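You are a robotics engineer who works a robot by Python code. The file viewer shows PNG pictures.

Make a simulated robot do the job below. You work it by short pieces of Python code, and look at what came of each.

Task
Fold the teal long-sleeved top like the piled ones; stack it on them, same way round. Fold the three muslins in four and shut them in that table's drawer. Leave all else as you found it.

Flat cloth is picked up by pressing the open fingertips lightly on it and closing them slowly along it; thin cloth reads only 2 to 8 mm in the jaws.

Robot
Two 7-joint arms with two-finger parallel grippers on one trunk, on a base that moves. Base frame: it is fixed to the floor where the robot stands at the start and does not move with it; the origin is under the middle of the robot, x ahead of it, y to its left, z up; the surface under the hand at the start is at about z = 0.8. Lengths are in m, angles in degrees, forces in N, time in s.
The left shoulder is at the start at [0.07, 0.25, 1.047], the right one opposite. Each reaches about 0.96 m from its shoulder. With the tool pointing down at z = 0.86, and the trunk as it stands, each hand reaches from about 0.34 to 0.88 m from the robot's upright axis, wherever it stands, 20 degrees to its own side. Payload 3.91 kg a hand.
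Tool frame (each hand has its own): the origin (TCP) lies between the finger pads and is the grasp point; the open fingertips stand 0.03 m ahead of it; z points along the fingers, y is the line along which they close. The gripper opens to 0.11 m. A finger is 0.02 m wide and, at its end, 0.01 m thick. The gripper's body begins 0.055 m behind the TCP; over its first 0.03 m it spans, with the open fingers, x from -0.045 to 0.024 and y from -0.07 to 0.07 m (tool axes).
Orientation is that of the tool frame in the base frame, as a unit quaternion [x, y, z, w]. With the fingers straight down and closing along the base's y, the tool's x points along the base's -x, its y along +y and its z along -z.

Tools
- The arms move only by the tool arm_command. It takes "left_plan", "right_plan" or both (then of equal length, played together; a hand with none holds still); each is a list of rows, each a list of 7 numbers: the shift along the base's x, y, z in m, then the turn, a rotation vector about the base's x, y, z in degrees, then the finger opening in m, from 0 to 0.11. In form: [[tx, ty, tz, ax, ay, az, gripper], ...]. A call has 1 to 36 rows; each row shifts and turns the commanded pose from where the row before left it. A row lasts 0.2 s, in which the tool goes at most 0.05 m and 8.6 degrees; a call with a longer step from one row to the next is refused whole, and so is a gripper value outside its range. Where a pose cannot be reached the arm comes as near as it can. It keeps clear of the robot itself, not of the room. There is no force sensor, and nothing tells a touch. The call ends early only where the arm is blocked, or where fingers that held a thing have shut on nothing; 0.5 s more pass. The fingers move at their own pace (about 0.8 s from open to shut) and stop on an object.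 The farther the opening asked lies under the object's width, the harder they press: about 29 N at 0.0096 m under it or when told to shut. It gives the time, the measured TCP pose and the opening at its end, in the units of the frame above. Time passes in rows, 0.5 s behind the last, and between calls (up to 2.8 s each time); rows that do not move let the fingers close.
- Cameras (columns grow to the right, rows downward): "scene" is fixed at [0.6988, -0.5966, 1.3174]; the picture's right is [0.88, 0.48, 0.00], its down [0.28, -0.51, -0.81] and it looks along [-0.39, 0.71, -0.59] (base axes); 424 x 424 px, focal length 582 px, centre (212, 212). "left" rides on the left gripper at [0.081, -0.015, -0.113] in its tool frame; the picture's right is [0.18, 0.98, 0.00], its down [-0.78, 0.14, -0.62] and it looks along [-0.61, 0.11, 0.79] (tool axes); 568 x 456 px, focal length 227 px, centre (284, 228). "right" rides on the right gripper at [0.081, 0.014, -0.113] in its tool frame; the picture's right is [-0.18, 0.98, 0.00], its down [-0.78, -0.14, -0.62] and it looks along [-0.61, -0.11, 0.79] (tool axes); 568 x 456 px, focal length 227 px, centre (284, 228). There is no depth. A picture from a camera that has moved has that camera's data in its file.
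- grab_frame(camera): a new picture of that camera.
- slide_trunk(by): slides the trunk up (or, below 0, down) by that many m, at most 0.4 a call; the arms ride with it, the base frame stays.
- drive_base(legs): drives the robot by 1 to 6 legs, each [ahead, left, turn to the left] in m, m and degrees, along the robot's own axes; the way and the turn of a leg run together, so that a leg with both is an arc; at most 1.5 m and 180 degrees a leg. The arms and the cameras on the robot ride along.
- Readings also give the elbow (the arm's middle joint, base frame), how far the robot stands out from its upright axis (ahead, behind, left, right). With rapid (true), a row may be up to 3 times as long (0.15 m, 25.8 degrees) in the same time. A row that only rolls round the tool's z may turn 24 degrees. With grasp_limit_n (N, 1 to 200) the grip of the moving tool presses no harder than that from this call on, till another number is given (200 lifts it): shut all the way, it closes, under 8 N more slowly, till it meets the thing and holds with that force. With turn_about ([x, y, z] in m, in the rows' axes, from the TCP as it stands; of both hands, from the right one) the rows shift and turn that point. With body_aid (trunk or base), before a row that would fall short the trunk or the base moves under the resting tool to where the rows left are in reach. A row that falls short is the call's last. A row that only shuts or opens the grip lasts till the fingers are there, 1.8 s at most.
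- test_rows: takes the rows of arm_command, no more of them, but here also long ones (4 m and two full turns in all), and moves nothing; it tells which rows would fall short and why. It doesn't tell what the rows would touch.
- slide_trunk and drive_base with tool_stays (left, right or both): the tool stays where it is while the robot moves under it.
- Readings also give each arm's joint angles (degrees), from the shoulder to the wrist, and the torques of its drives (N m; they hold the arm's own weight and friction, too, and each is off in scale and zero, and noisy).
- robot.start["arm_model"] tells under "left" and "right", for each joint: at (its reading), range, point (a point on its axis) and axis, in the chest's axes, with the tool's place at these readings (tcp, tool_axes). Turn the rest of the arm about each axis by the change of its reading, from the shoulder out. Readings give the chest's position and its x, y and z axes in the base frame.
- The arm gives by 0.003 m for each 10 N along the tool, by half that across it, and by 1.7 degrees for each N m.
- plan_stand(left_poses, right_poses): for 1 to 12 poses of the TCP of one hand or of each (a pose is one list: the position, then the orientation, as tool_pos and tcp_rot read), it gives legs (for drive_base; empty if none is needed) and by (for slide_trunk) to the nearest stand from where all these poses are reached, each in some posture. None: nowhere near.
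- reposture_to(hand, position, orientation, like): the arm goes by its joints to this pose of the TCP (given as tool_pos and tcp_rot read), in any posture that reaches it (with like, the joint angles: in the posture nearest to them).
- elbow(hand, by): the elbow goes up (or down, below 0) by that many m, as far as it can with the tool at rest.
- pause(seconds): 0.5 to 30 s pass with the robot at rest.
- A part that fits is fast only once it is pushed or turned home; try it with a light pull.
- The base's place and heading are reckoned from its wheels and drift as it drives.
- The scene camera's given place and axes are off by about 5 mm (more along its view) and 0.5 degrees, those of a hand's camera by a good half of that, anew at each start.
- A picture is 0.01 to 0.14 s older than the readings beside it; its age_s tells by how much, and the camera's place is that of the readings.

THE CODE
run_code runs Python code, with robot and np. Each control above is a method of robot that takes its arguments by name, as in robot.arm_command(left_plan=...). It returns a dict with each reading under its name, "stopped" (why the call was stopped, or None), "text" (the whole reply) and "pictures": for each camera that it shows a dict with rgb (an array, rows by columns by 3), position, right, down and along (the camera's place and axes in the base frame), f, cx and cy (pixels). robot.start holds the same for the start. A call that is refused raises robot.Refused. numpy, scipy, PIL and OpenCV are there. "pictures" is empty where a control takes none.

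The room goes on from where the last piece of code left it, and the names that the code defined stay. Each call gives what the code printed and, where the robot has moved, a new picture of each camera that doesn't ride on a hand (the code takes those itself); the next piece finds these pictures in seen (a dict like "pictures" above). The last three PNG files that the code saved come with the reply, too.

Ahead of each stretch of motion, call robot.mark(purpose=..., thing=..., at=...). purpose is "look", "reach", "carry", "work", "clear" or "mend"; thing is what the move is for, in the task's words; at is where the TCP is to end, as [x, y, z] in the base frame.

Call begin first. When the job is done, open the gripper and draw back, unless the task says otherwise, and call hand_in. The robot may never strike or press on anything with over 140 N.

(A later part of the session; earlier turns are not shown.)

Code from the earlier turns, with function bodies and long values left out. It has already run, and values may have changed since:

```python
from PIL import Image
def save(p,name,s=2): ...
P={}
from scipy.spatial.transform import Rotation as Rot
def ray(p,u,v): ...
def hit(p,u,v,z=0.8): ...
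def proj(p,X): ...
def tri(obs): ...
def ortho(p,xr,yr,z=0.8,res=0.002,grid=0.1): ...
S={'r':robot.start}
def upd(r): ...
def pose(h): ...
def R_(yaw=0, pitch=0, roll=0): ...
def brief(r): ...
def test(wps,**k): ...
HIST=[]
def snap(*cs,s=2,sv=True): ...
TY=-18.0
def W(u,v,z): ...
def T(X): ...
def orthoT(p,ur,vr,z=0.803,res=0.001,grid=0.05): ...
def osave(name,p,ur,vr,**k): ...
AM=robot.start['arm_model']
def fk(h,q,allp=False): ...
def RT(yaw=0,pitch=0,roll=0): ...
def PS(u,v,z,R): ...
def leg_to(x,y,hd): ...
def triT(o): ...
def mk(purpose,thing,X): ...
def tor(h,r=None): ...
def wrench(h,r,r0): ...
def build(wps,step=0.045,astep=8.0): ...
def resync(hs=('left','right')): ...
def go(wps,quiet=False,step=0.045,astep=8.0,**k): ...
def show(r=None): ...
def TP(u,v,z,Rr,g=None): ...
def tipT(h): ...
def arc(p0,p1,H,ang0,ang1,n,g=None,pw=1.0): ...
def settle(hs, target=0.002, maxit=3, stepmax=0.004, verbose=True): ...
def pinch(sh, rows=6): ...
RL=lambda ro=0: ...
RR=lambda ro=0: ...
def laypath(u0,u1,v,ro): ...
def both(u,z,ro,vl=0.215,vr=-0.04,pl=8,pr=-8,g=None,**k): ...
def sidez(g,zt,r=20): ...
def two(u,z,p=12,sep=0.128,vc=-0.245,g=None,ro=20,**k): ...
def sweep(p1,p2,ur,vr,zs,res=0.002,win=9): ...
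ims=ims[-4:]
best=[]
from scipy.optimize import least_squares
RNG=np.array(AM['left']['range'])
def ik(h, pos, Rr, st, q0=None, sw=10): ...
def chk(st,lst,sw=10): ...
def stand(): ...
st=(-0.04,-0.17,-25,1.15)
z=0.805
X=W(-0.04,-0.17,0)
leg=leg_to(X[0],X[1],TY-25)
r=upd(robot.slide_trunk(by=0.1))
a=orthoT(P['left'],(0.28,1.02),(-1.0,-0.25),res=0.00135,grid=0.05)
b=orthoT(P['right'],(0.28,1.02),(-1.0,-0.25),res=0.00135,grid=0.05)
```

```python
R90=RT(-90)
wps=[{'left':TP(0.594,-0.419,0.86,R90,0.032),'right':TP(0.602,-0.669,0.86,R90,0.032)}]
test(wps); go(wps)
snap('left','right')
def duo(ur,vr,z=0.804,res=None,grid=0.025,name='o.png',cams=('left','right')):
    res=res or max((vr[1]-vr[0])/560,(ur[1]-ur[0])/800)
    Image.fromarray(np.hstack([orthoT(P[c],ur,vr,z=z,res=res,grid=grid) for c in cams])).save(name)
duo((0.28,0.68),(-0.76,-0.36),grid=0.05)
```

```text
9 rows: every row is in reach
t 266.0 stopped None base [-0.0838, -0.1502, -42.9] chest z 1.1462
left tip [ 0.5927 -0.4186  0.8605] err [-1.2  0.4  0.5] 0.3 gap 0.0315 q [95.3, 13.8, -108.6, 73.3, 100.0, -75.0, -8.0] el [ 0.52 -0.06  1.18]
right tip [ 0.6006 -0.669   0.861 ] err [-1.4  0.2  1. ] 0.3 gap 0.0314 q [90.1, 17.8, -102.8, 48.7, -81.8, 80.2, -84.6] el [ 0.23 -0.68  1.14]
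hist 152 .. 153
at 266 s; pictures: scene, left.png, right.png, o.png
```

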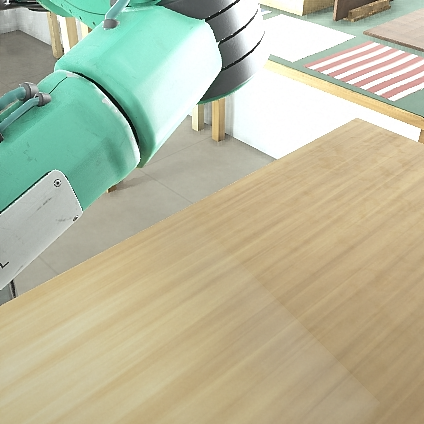

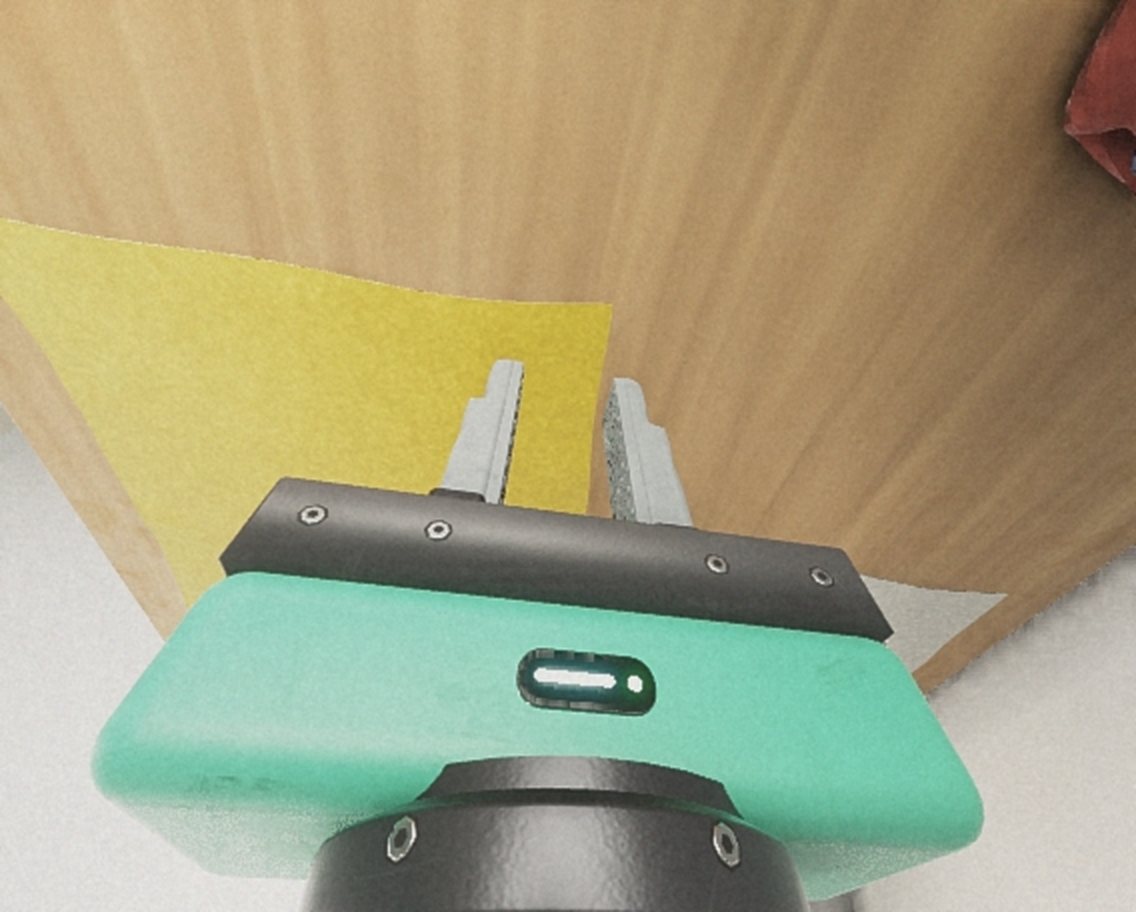

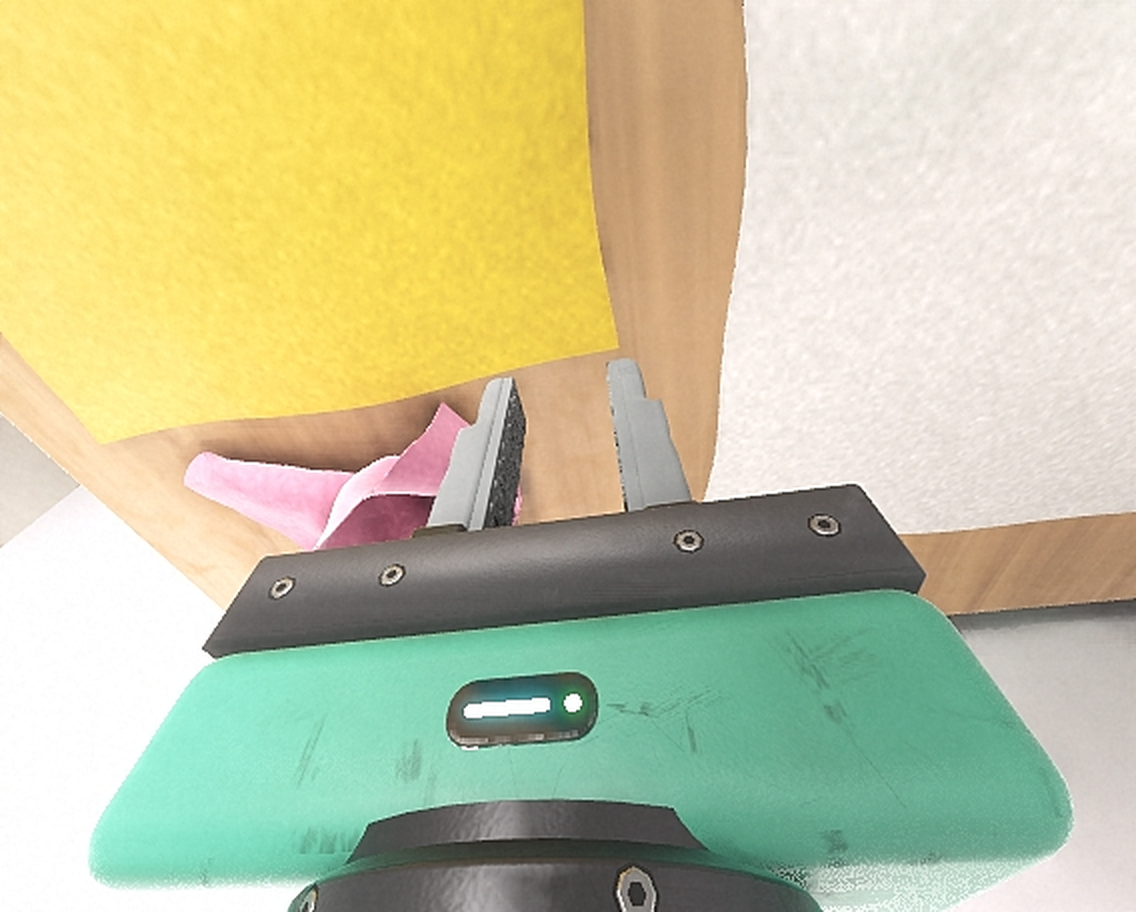

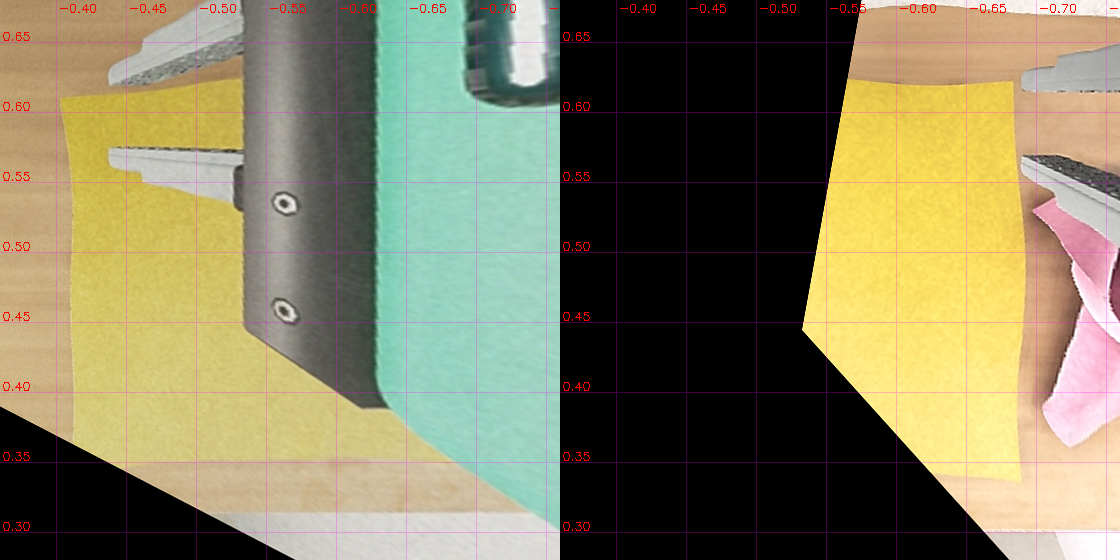

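```python
go([{'left':TP(0.591,-0.421,0.8035,R90,0.032),'right':TP(0.602,-0.668,0.806,R90,0.032),'n':3}])
settle(['left','right'],target=0.0015,maxit=3,stepmax=0.0025)
snap('left','right')
pinch({'left':(-0.013,0,0),'right':(-0.013,0,0)},rows=6)
save(P['left'],'l0.png',2)
snap('left','right')
```

```text
t 267.2 stopped None base [-0.0838, -0.1502, -42.9] chest z 1.1461
left tip [ 0.5897 -0.4211  0.8041] err [-1.3 -0.2  0.6] 0.3 gap 0.0315 q [91.0, 12.4, -110.8, 71.3, 97.7, -70.9, -7.7] el [ 0.52 -0.07  1.15]
right tip [ 0.6002 -0.6684  0.8064] err [-1.8 -0.2  0.4] 0.4 gap 0.0314 q [85.8, 16.5, -103.4, 46.0, -83.1, 76.4, -85.7] el [ 0.23 -0.67  1.11]
t 267.6 stopped None base [-0.0838, -0.1502, -42.9] chest z 1.1461
left tip [ 0.5897 -0.4207  0.8024] err [-1.2  0.3  1.4] 0.1 gap 0.0315 q [90.8, 12.3, -110.8, 71.2, 97.6, -70.8, -7.8] el [ 0.52 -0.07  1.15]
right tip [ 0.6007 -0.6687  0.8061] err [-1.4 -0.5  2.6] 0.4 gap 0.0314 q [85.7, 16.3, -103.4, 45.7, -83.1, 76.3, -85.9] el [ 0.24 -0.67  1.11]
hist 154 .. 155
t 269.5 stopped None base [-0.0838, -0.1502, -42.9] chest z 1.1467
left tip [ 0.5768 -0.4214  0.8023] err [-1.3 -0.4  1.3] 0.2 gap 0.0 q [91.3, 12.4, -111.5, 73.6, 97.3, -70.0, -5.5] el [ 0.52 -0.07  1.15]
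right tip [ 0.5884 -0.668   0.8063] err [-0.7  0.   2.8] 0.1 gap 0.0 q [86.1, 18.8, -103.7, 50.3, -83.5, 75.9, -83.6] el [ 0.22 -0.69  1.12]
hist 156 .. 157
at 269 s; pictures: scene, l0.png, left.png, right.png
```

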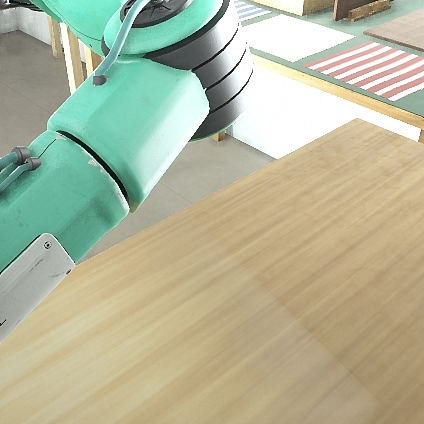

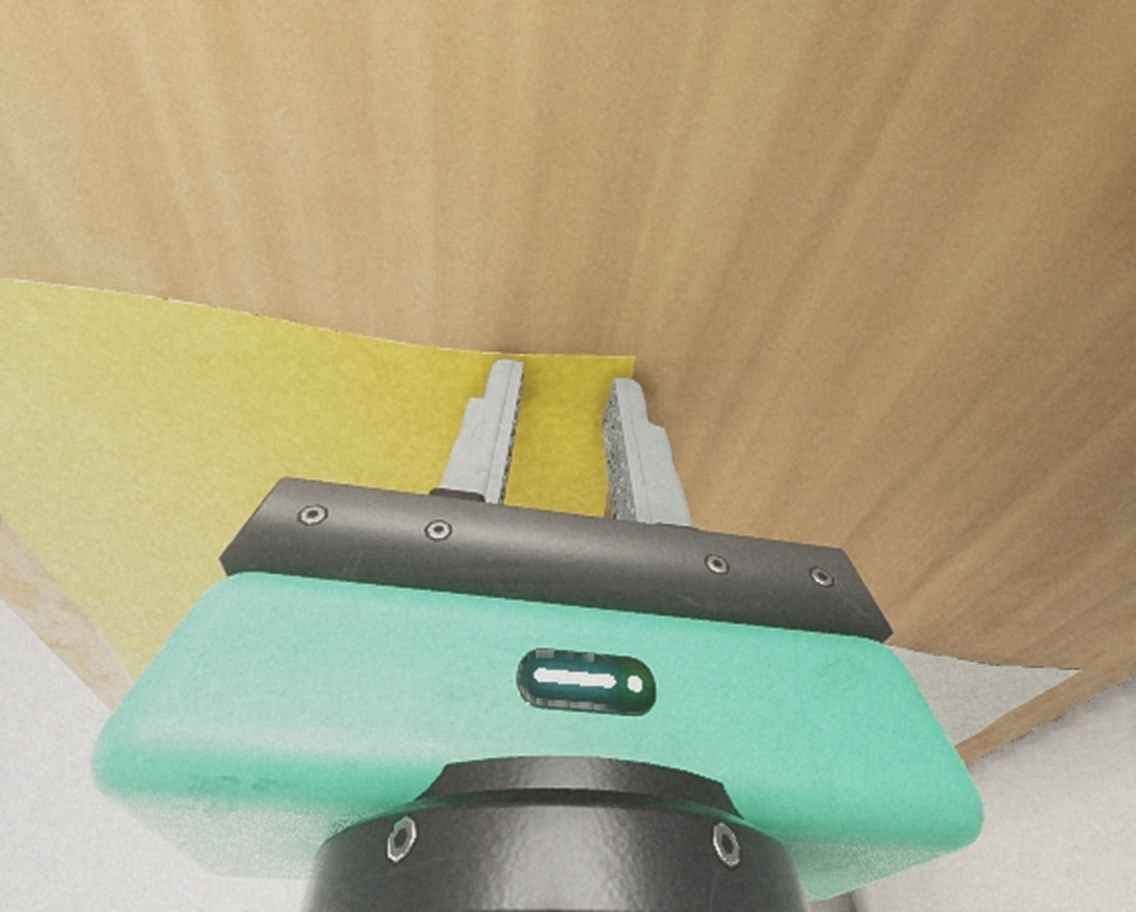

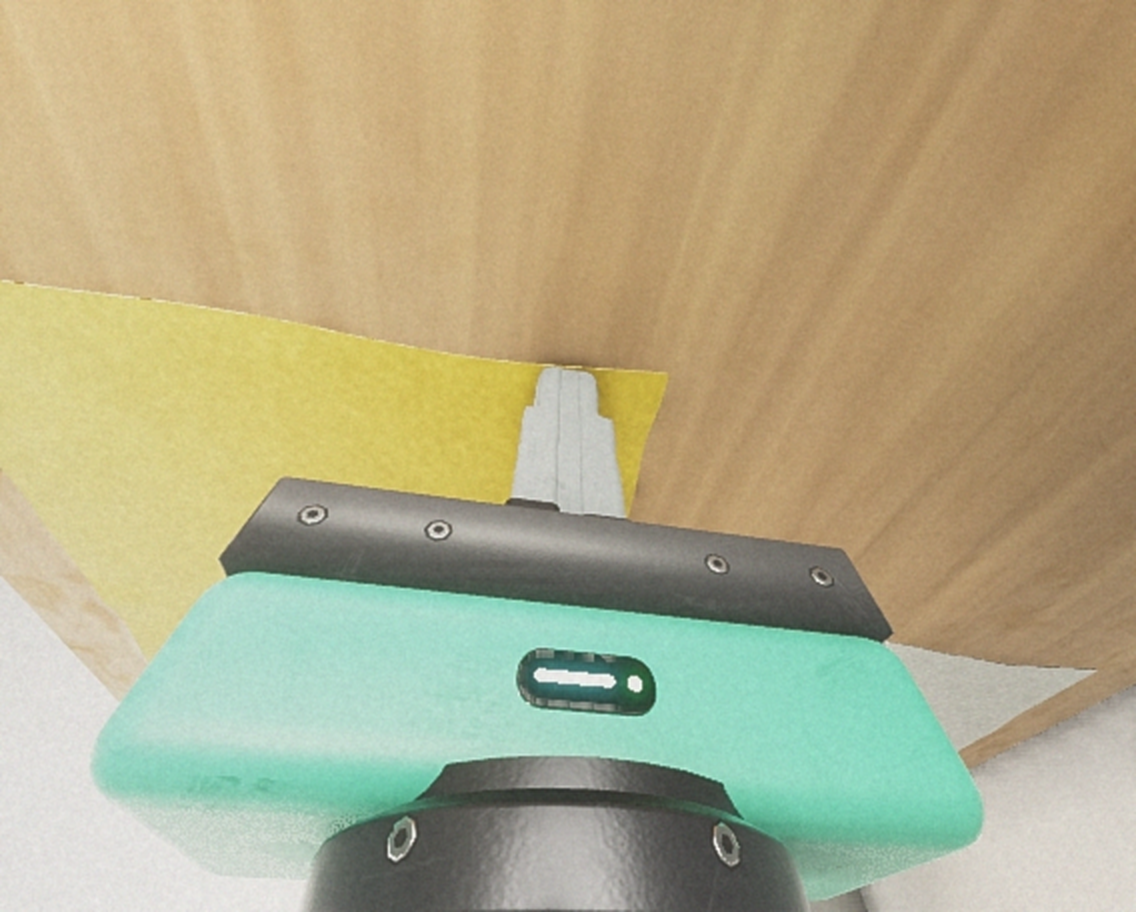

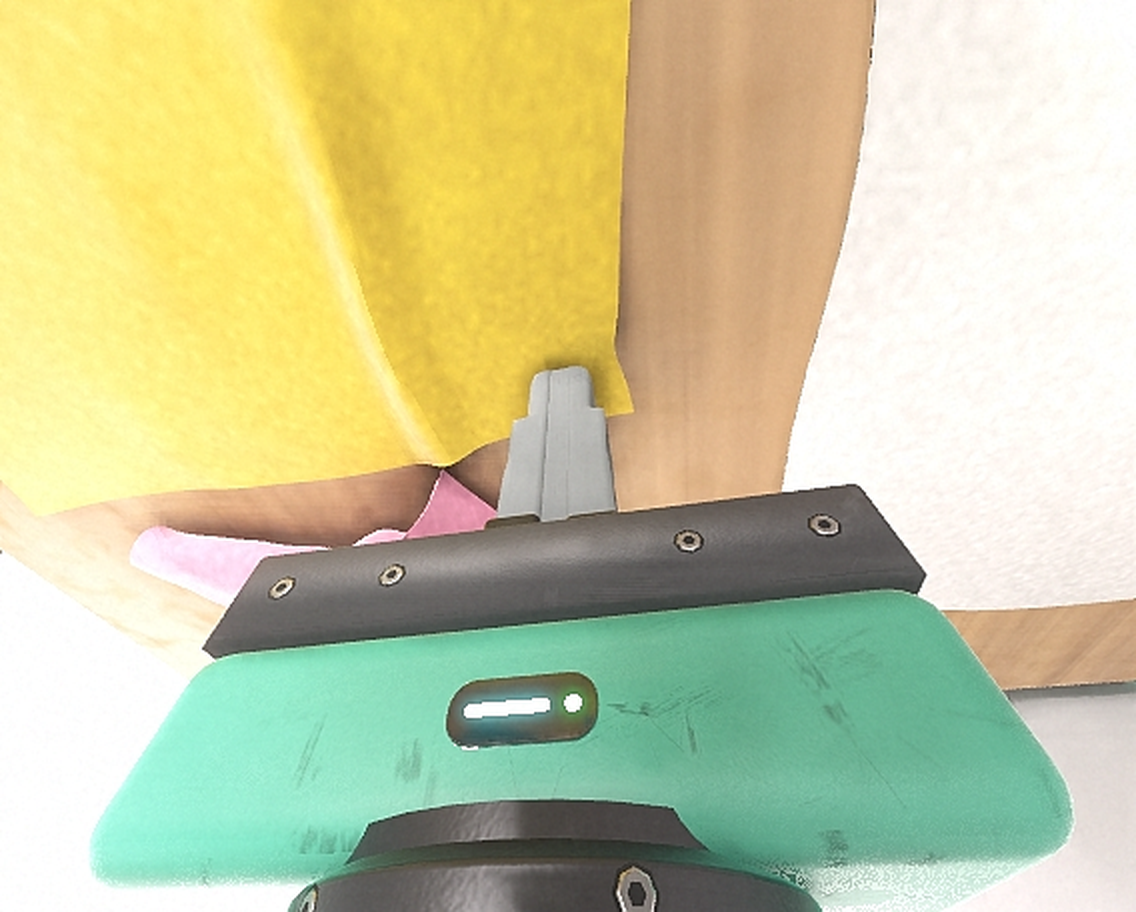

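```python
Image.fromarray(HIST[151][1]['rgb'][20:190,0:170]).resize((1020,1020),Image.BICUBIC).save('z.png')
Image.fromarray(np.hstack([orthoT(HIST[i][1],(0.48,0.66),(-0.72,-0.56),z=0.804,res=0.0003,grid=0.02) for i in (155,157)])).save('o.png')
Image.fromarray(np.hstack([orthoT(HIST[i][1],(0.48,0.66),(-0.52,-0.36),z=0.804,res=0.0003,grid=0.02) for i in (154,156)])).save('o2.png')
```

```text
at 269 s; pictures: z.png, o.png, o2.png
```

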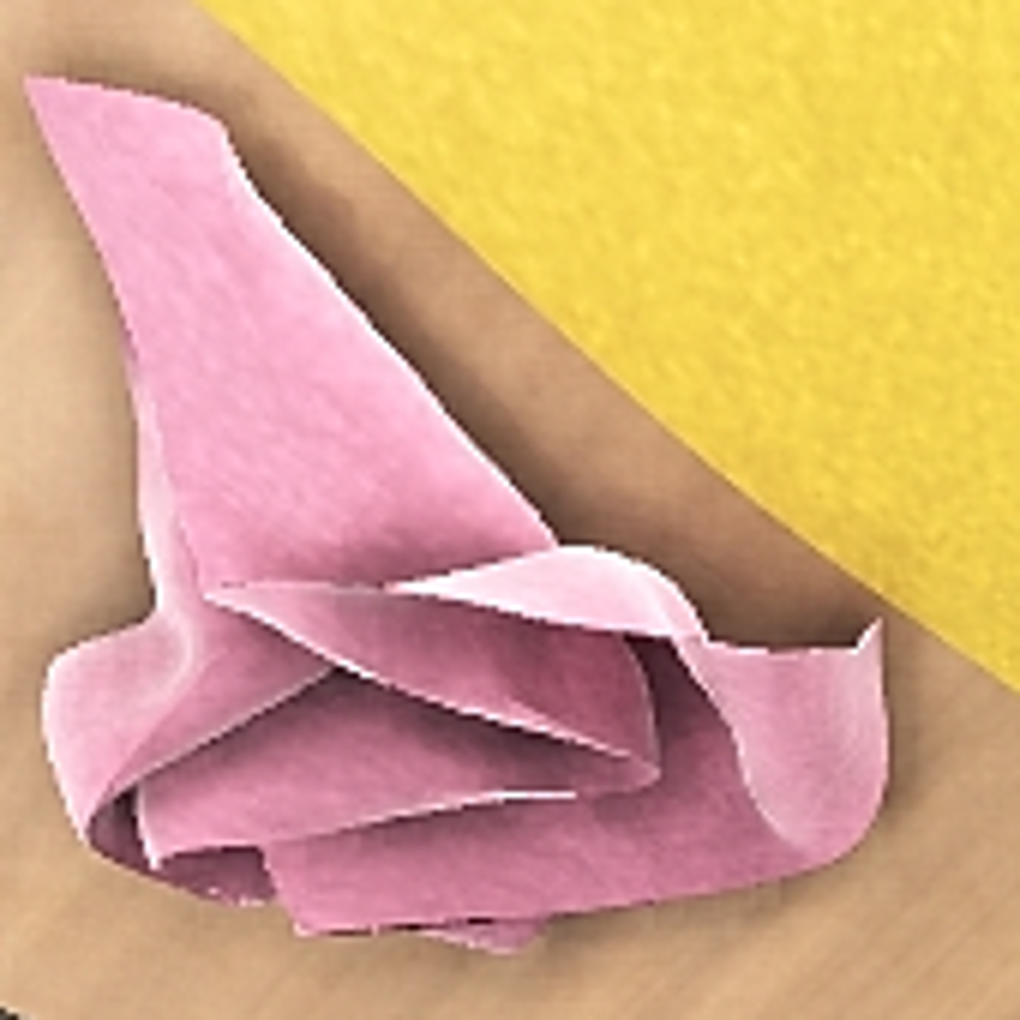

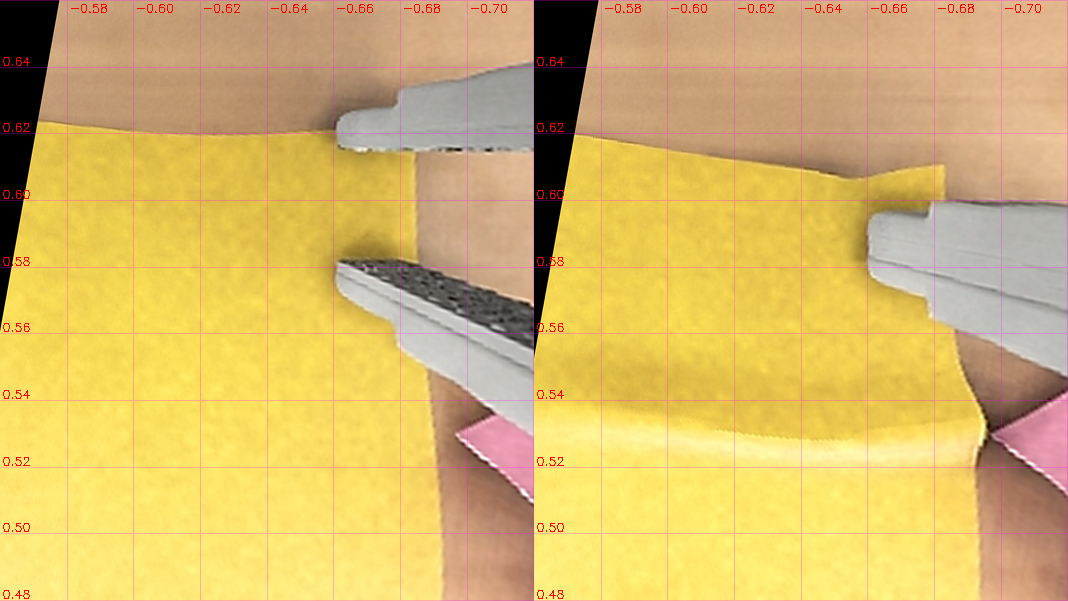

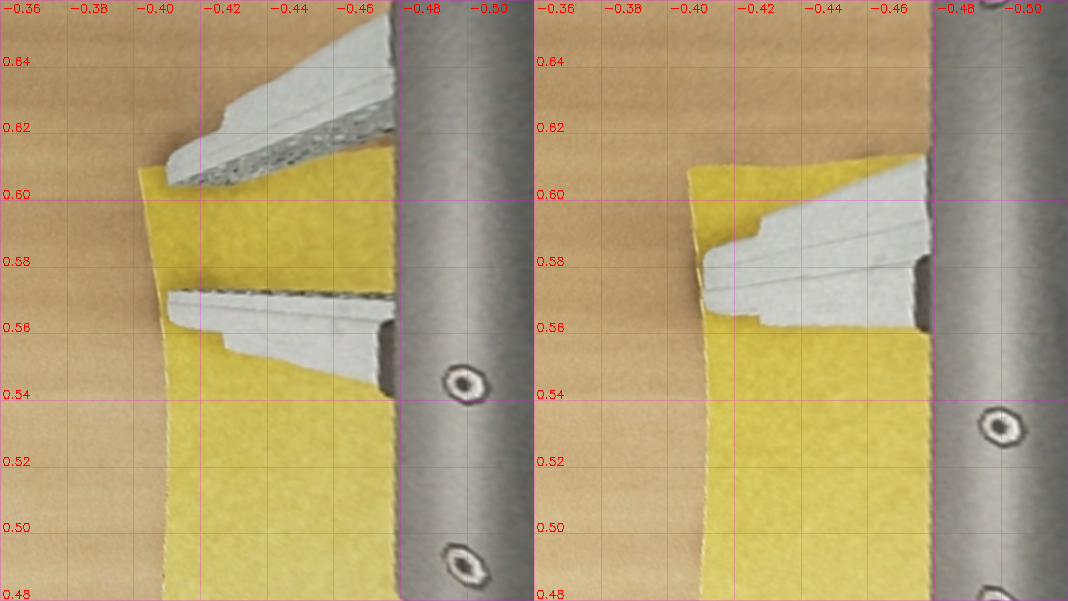

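```python
mk('mend','yellow muslin',W(0.586,-0.668,0.835))
go([{'left':TP(0.578,-0.421,0.808,R90,0.02),'right':TP(0.601,-0.668,0.804,R90,0.0),'n':2},
    {'left':TP(0.577,-0.422,0.814,R90,0.06),'right':TP(0.588,-0.668,0.818,R90,0.06),'n':3}])
snap('left','right')
Image.fromarray(np.hstack([orthoT(P['left'],(0.48,0.66),(-0.52,-0.36),z=0.804,res=0.0003,grid=0.02),orthoT(P['right'],(0.48,0.66),(-0.72,-0.56),z=0.804,res=0.0003,grid=0.02)])).save('o.png')
```

```text
t 271.0 stopped None base [-0.0838, -0.1502, -42.9] chest z 1.1466
left tip [ 0.5758 -0.4217  0.8142] err [-1.2  0.2  0.2] 0.3 gap 0.0604 q [92.2, 12.7, -110.8, 74.2, 97.8, -71.2, -5.3] el [ 0.52 -0.07  1.16]
right tip [ 0.5863 -0.6685  0.8184] err [-1.6 -0.5  0.4] 0.3 gap 0.0595 q [87.1, 19.4, -103.4, 51.5, -83.3, 77.1, -83.2] el [ 0.22 -0.69  1.12]
hist 158 .. 159
at 271 s; pictures: scene, left.png, right.png, o.png
```

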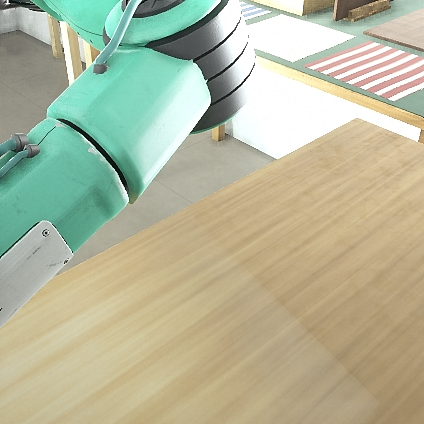

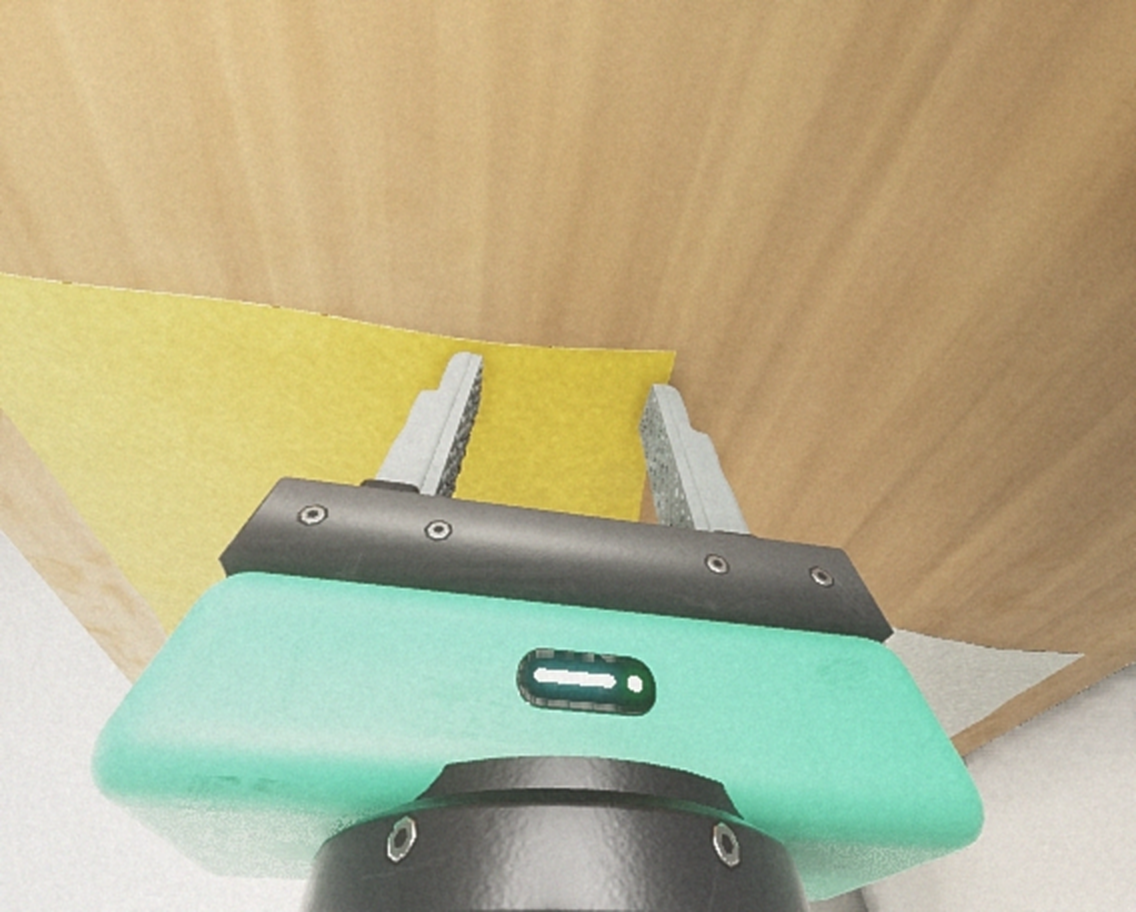

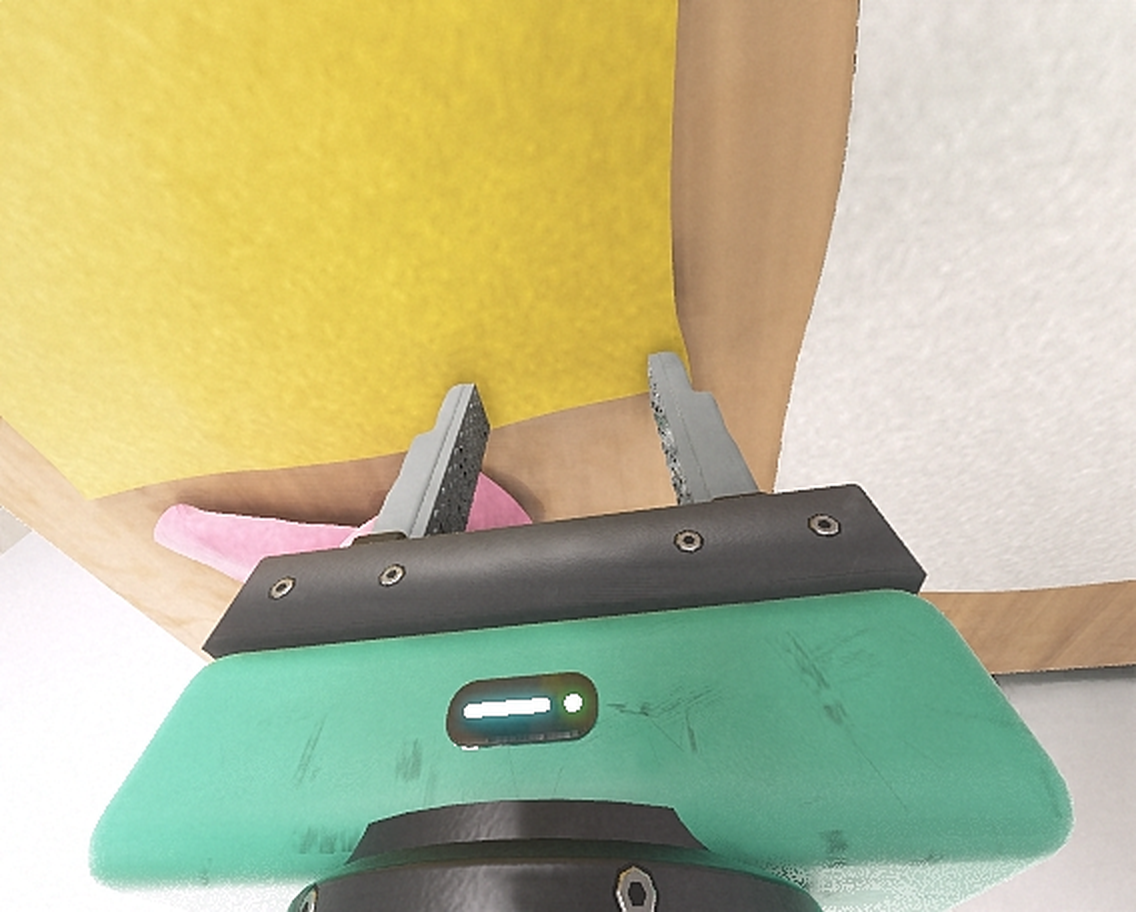

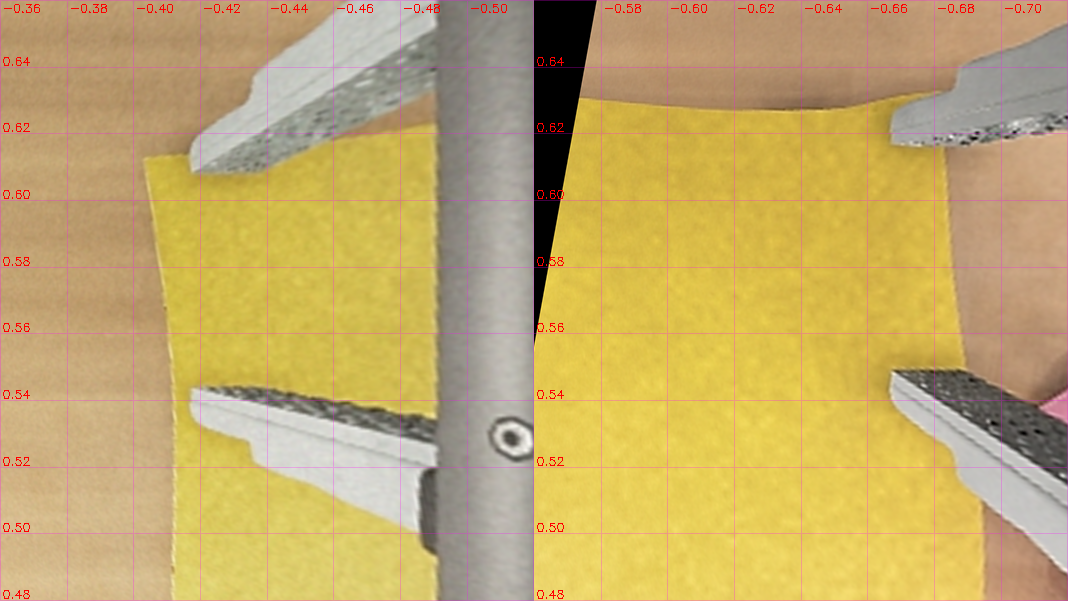

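```python
mk('reach','yellow muslin',W(0.595,-0.668,0.835))
go([{'left':TP(0.578,-0.422,0.7995,R90,0.06),'right':TP(0.596,-0.668,0.803,R90,0.06),'n':2}])
pinch({'left':(-0.012,0,0),'right':(-0.012,0,0)},rows=9)
snap('left','right')
```

```text
t 271.8 stopped None base [-0.0838, -0.1502, -43.0] chest z 1.1469
left tip [ 0.5767 -0.4222  0.8015] err [-1.3 -0.3  2. ] 0.2 gap 0.0604 q [90.9, 12.3, -111.0, 73.2, 96.9, -70.4, -5.7] el [ 0.52 -0.07  1.15]
right tip [ 0.5944 -0.6682  0.8063] err [-1.6 -0.2  3.3] 0.0 gap 0.0595 q [85.7, 17.4, -103.2, 47.6, -83.3, 76.4, -85.0] el [ 0.23 -0.68  1.11]
t 273.9 stopped None base [-0.0838, -0.1502, -42.9] chest z 1.1468
left tip [ 0.5654 -0.4225  0.8018] err [-0.7 -0.5  2.3] 0.2 gap 0.0023 q [91.4, 12.4, -111.5, 75.4, 96.7, -69.7, -3.4] el [ 0.52 -0.07  1.15]
right tip [ 0.5835 -0.6677  0.8069] err [-0.6  0.4  3.9] 0.2 gap 0.0082 q [86.2, 19.8, -103.5, 52.1, -84.0, 75.7, -82.8] el [ 0.22 -0.69  1.12]
hist 160 .. 161
at 274 s; pictures: scene, left.png, right.png
```

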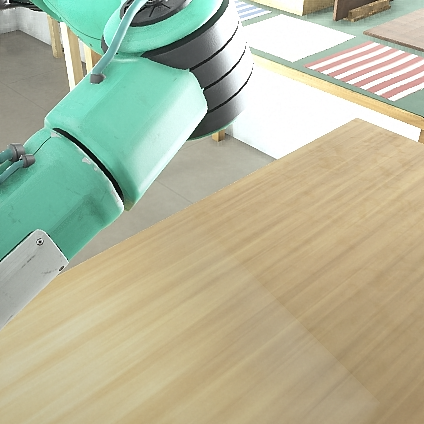

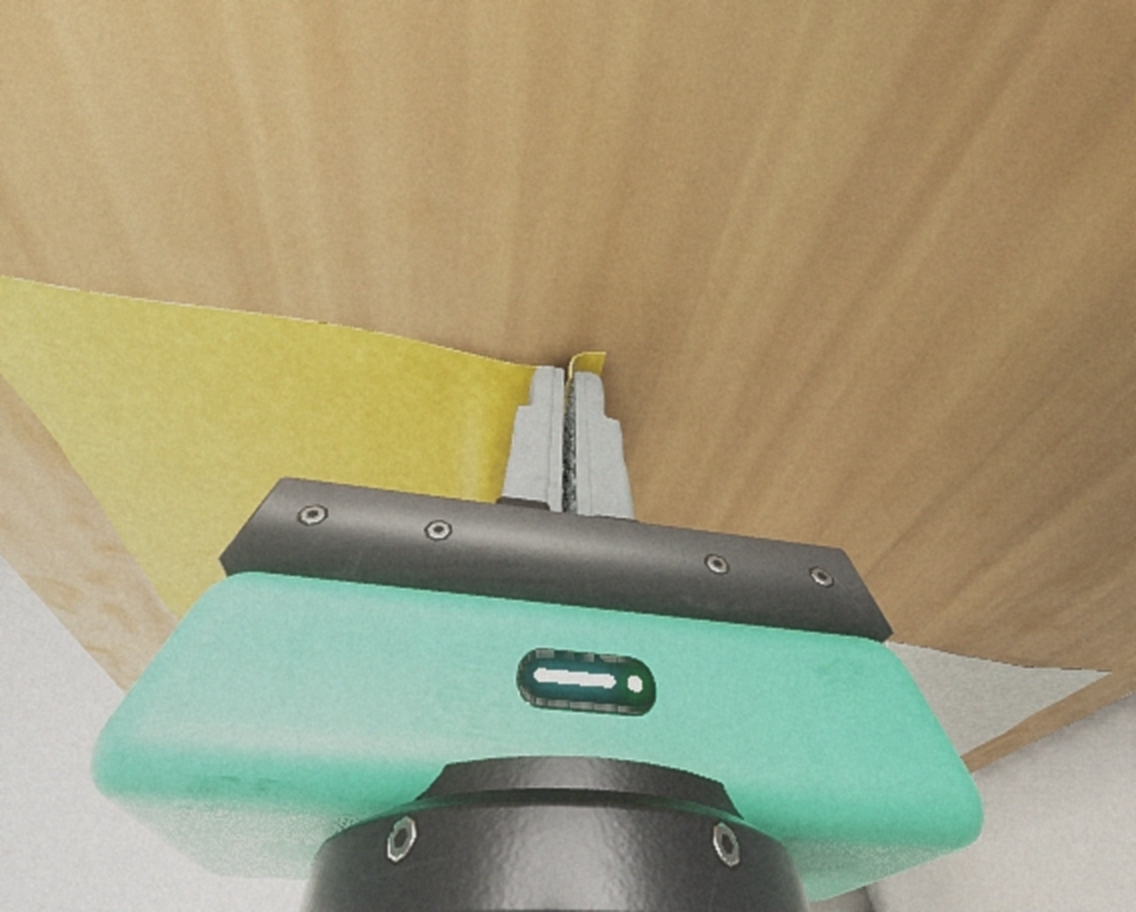

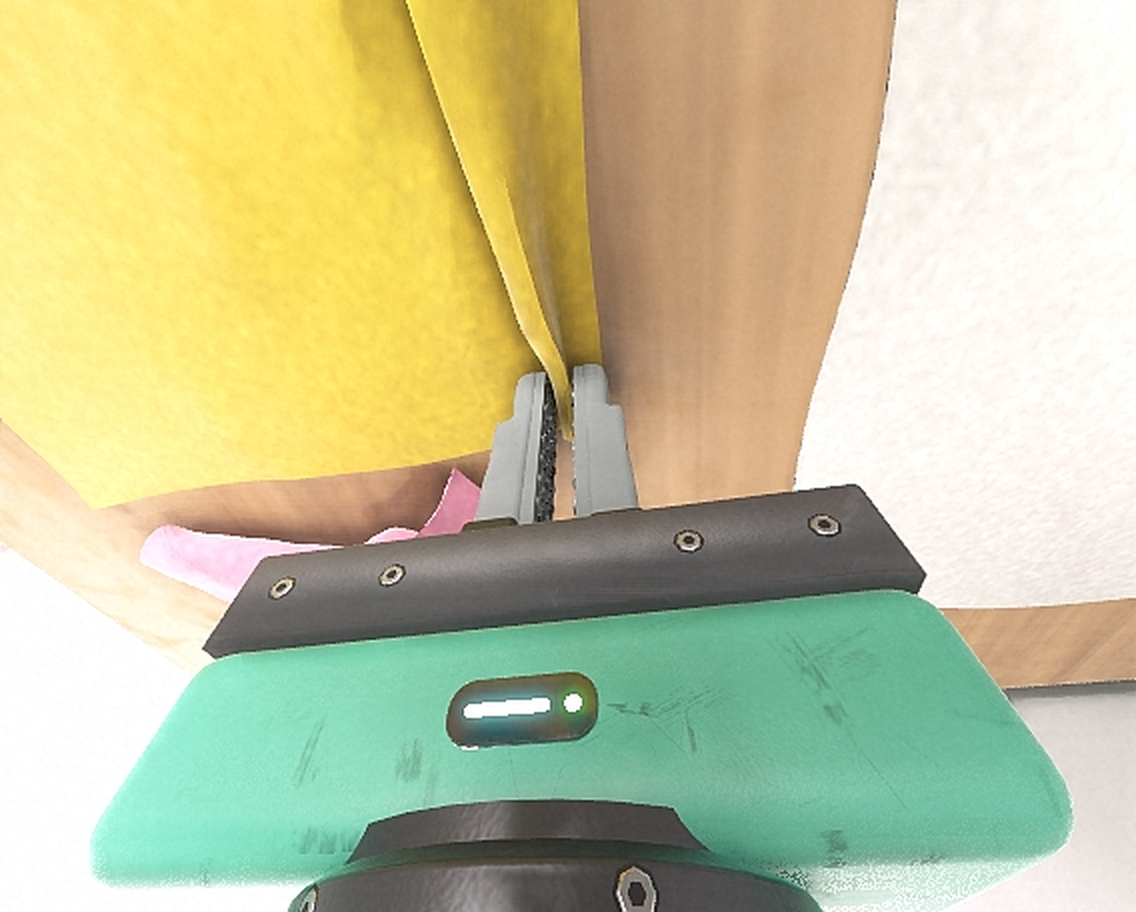

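```python
print(T(hit(P['right'],95/2,507/2,0.804)), T(hit(HIST[153][1],103/2,443/2,0.804)))
duo((0.28,0.68),(-0.76,-0.36),grid=0.05)
Image.fromarray(np.hstack([orthoT(HIST[i][1],(0.28,0.68),(-0.76,-0.36),z=0.804,res=0.4/560,grid=0.05) for i in (152,160)])).save('o2.png')
```

```text
[ 0.36479386 -0.68988956  0.804     ] [ 0.33811875 -0.68845214  0.804     ]
at 274 s; pictures: o.png, o2.png
```

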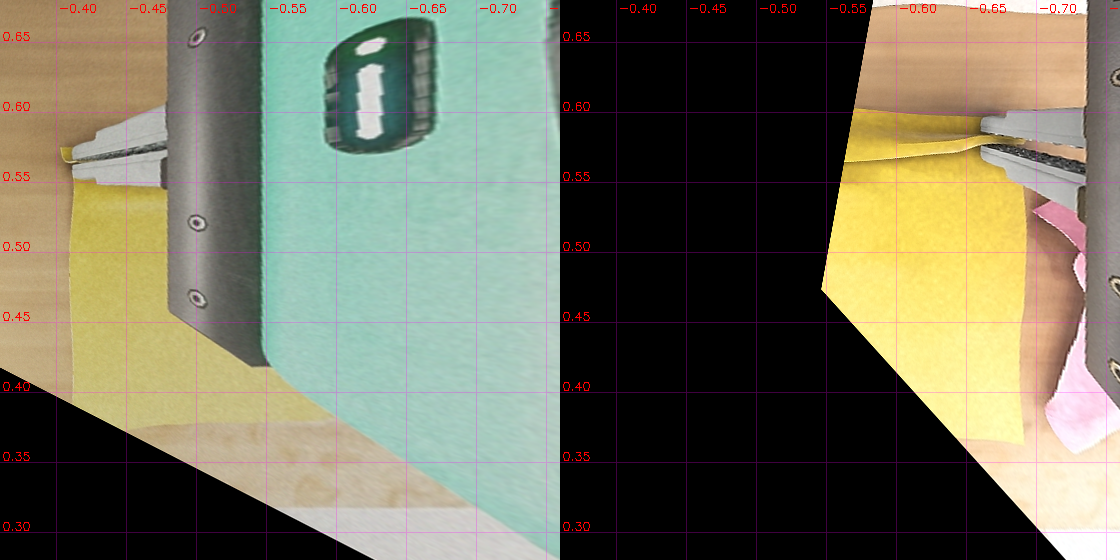

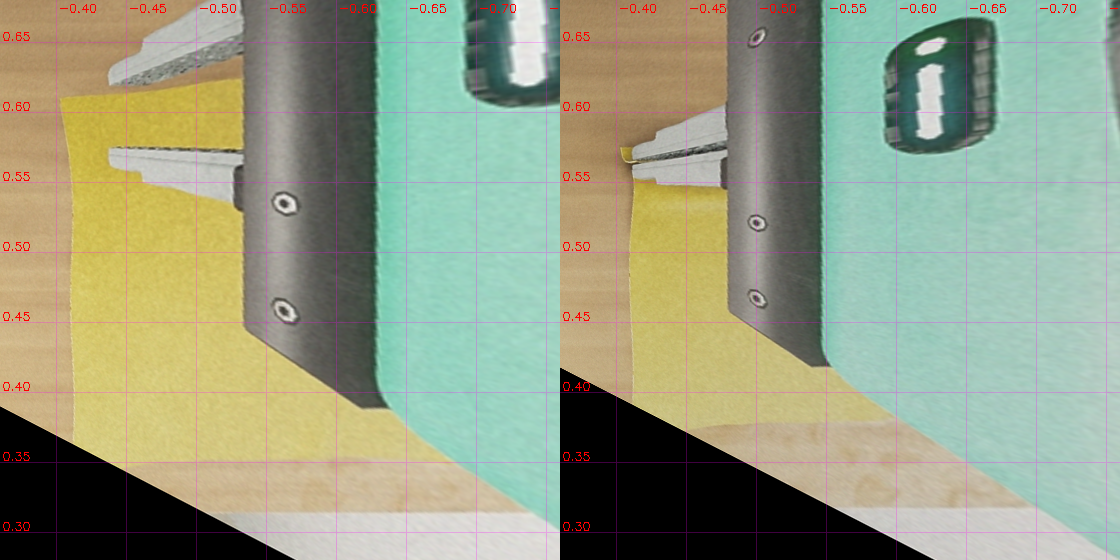

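```python
aL=arc((0.566,-0.422,0.802),(0.417,-0.427,0.816),0.066,(-90,0,0),(-90,0,35),9,pw=0.8)
aR=arc((0.584,-0.668,0.806),(0.433,-0.672,0.820),0.066,(-90,0,0),(-90,0,35),9,pw=0.8)
wps=[{'left':a,'right':b} for a,b in zip(aL,aR)]
test(wps)
chk(stand(),[('end','left',aL[-1]),('end','right',aR[-1])])
mk('work','yellow muslin',aR[-1][0])
go(wps)
snap('left','right')
duo((0.28,0.60),(-0.74,-0.36),grid=0.05)
```

```text
9 rows: every row is in reach
end        left  err 0.000 margin  20(J6) q [  86    2 -109  104   54  -95   42] el [ 0.49 -0.14  1.11] sw 10 wr [ 0.29 -0.43  1.  ]
end        right err 0.000 margin  35(J4) q [  83   58 -104  109 -123   43  -50] el [-0.01 -0.82  1.12] sw 10 wr [ 0.31 -0.67  1.  ]
t 276.2 stopped None base [-0.0838, -0.1502, -42.9] chest z 1.1466
left tip [ 0.4153 -0.4276  0.8167] err [-1.6 -0.5  0.7] 0.2 gap 0.0023 q [101.7, -5.1, -123.5, 104.9, 67.0, -79.3, 51.1] el [ 0.46 -0.18  1.22]
right tip [ 0.4311 -0.6726  0.8209] err [-1.9 -0.5  0.8] 0.3 gap 0.0025 q [85.7, 58.7, -106.9, 110.2, -124.2, 42.6, -47.5] el [-0.01 -0.82  1.12]
hist 162 .. 163
at 276 s; pictures: scene, left.png, right.png, o.png
```

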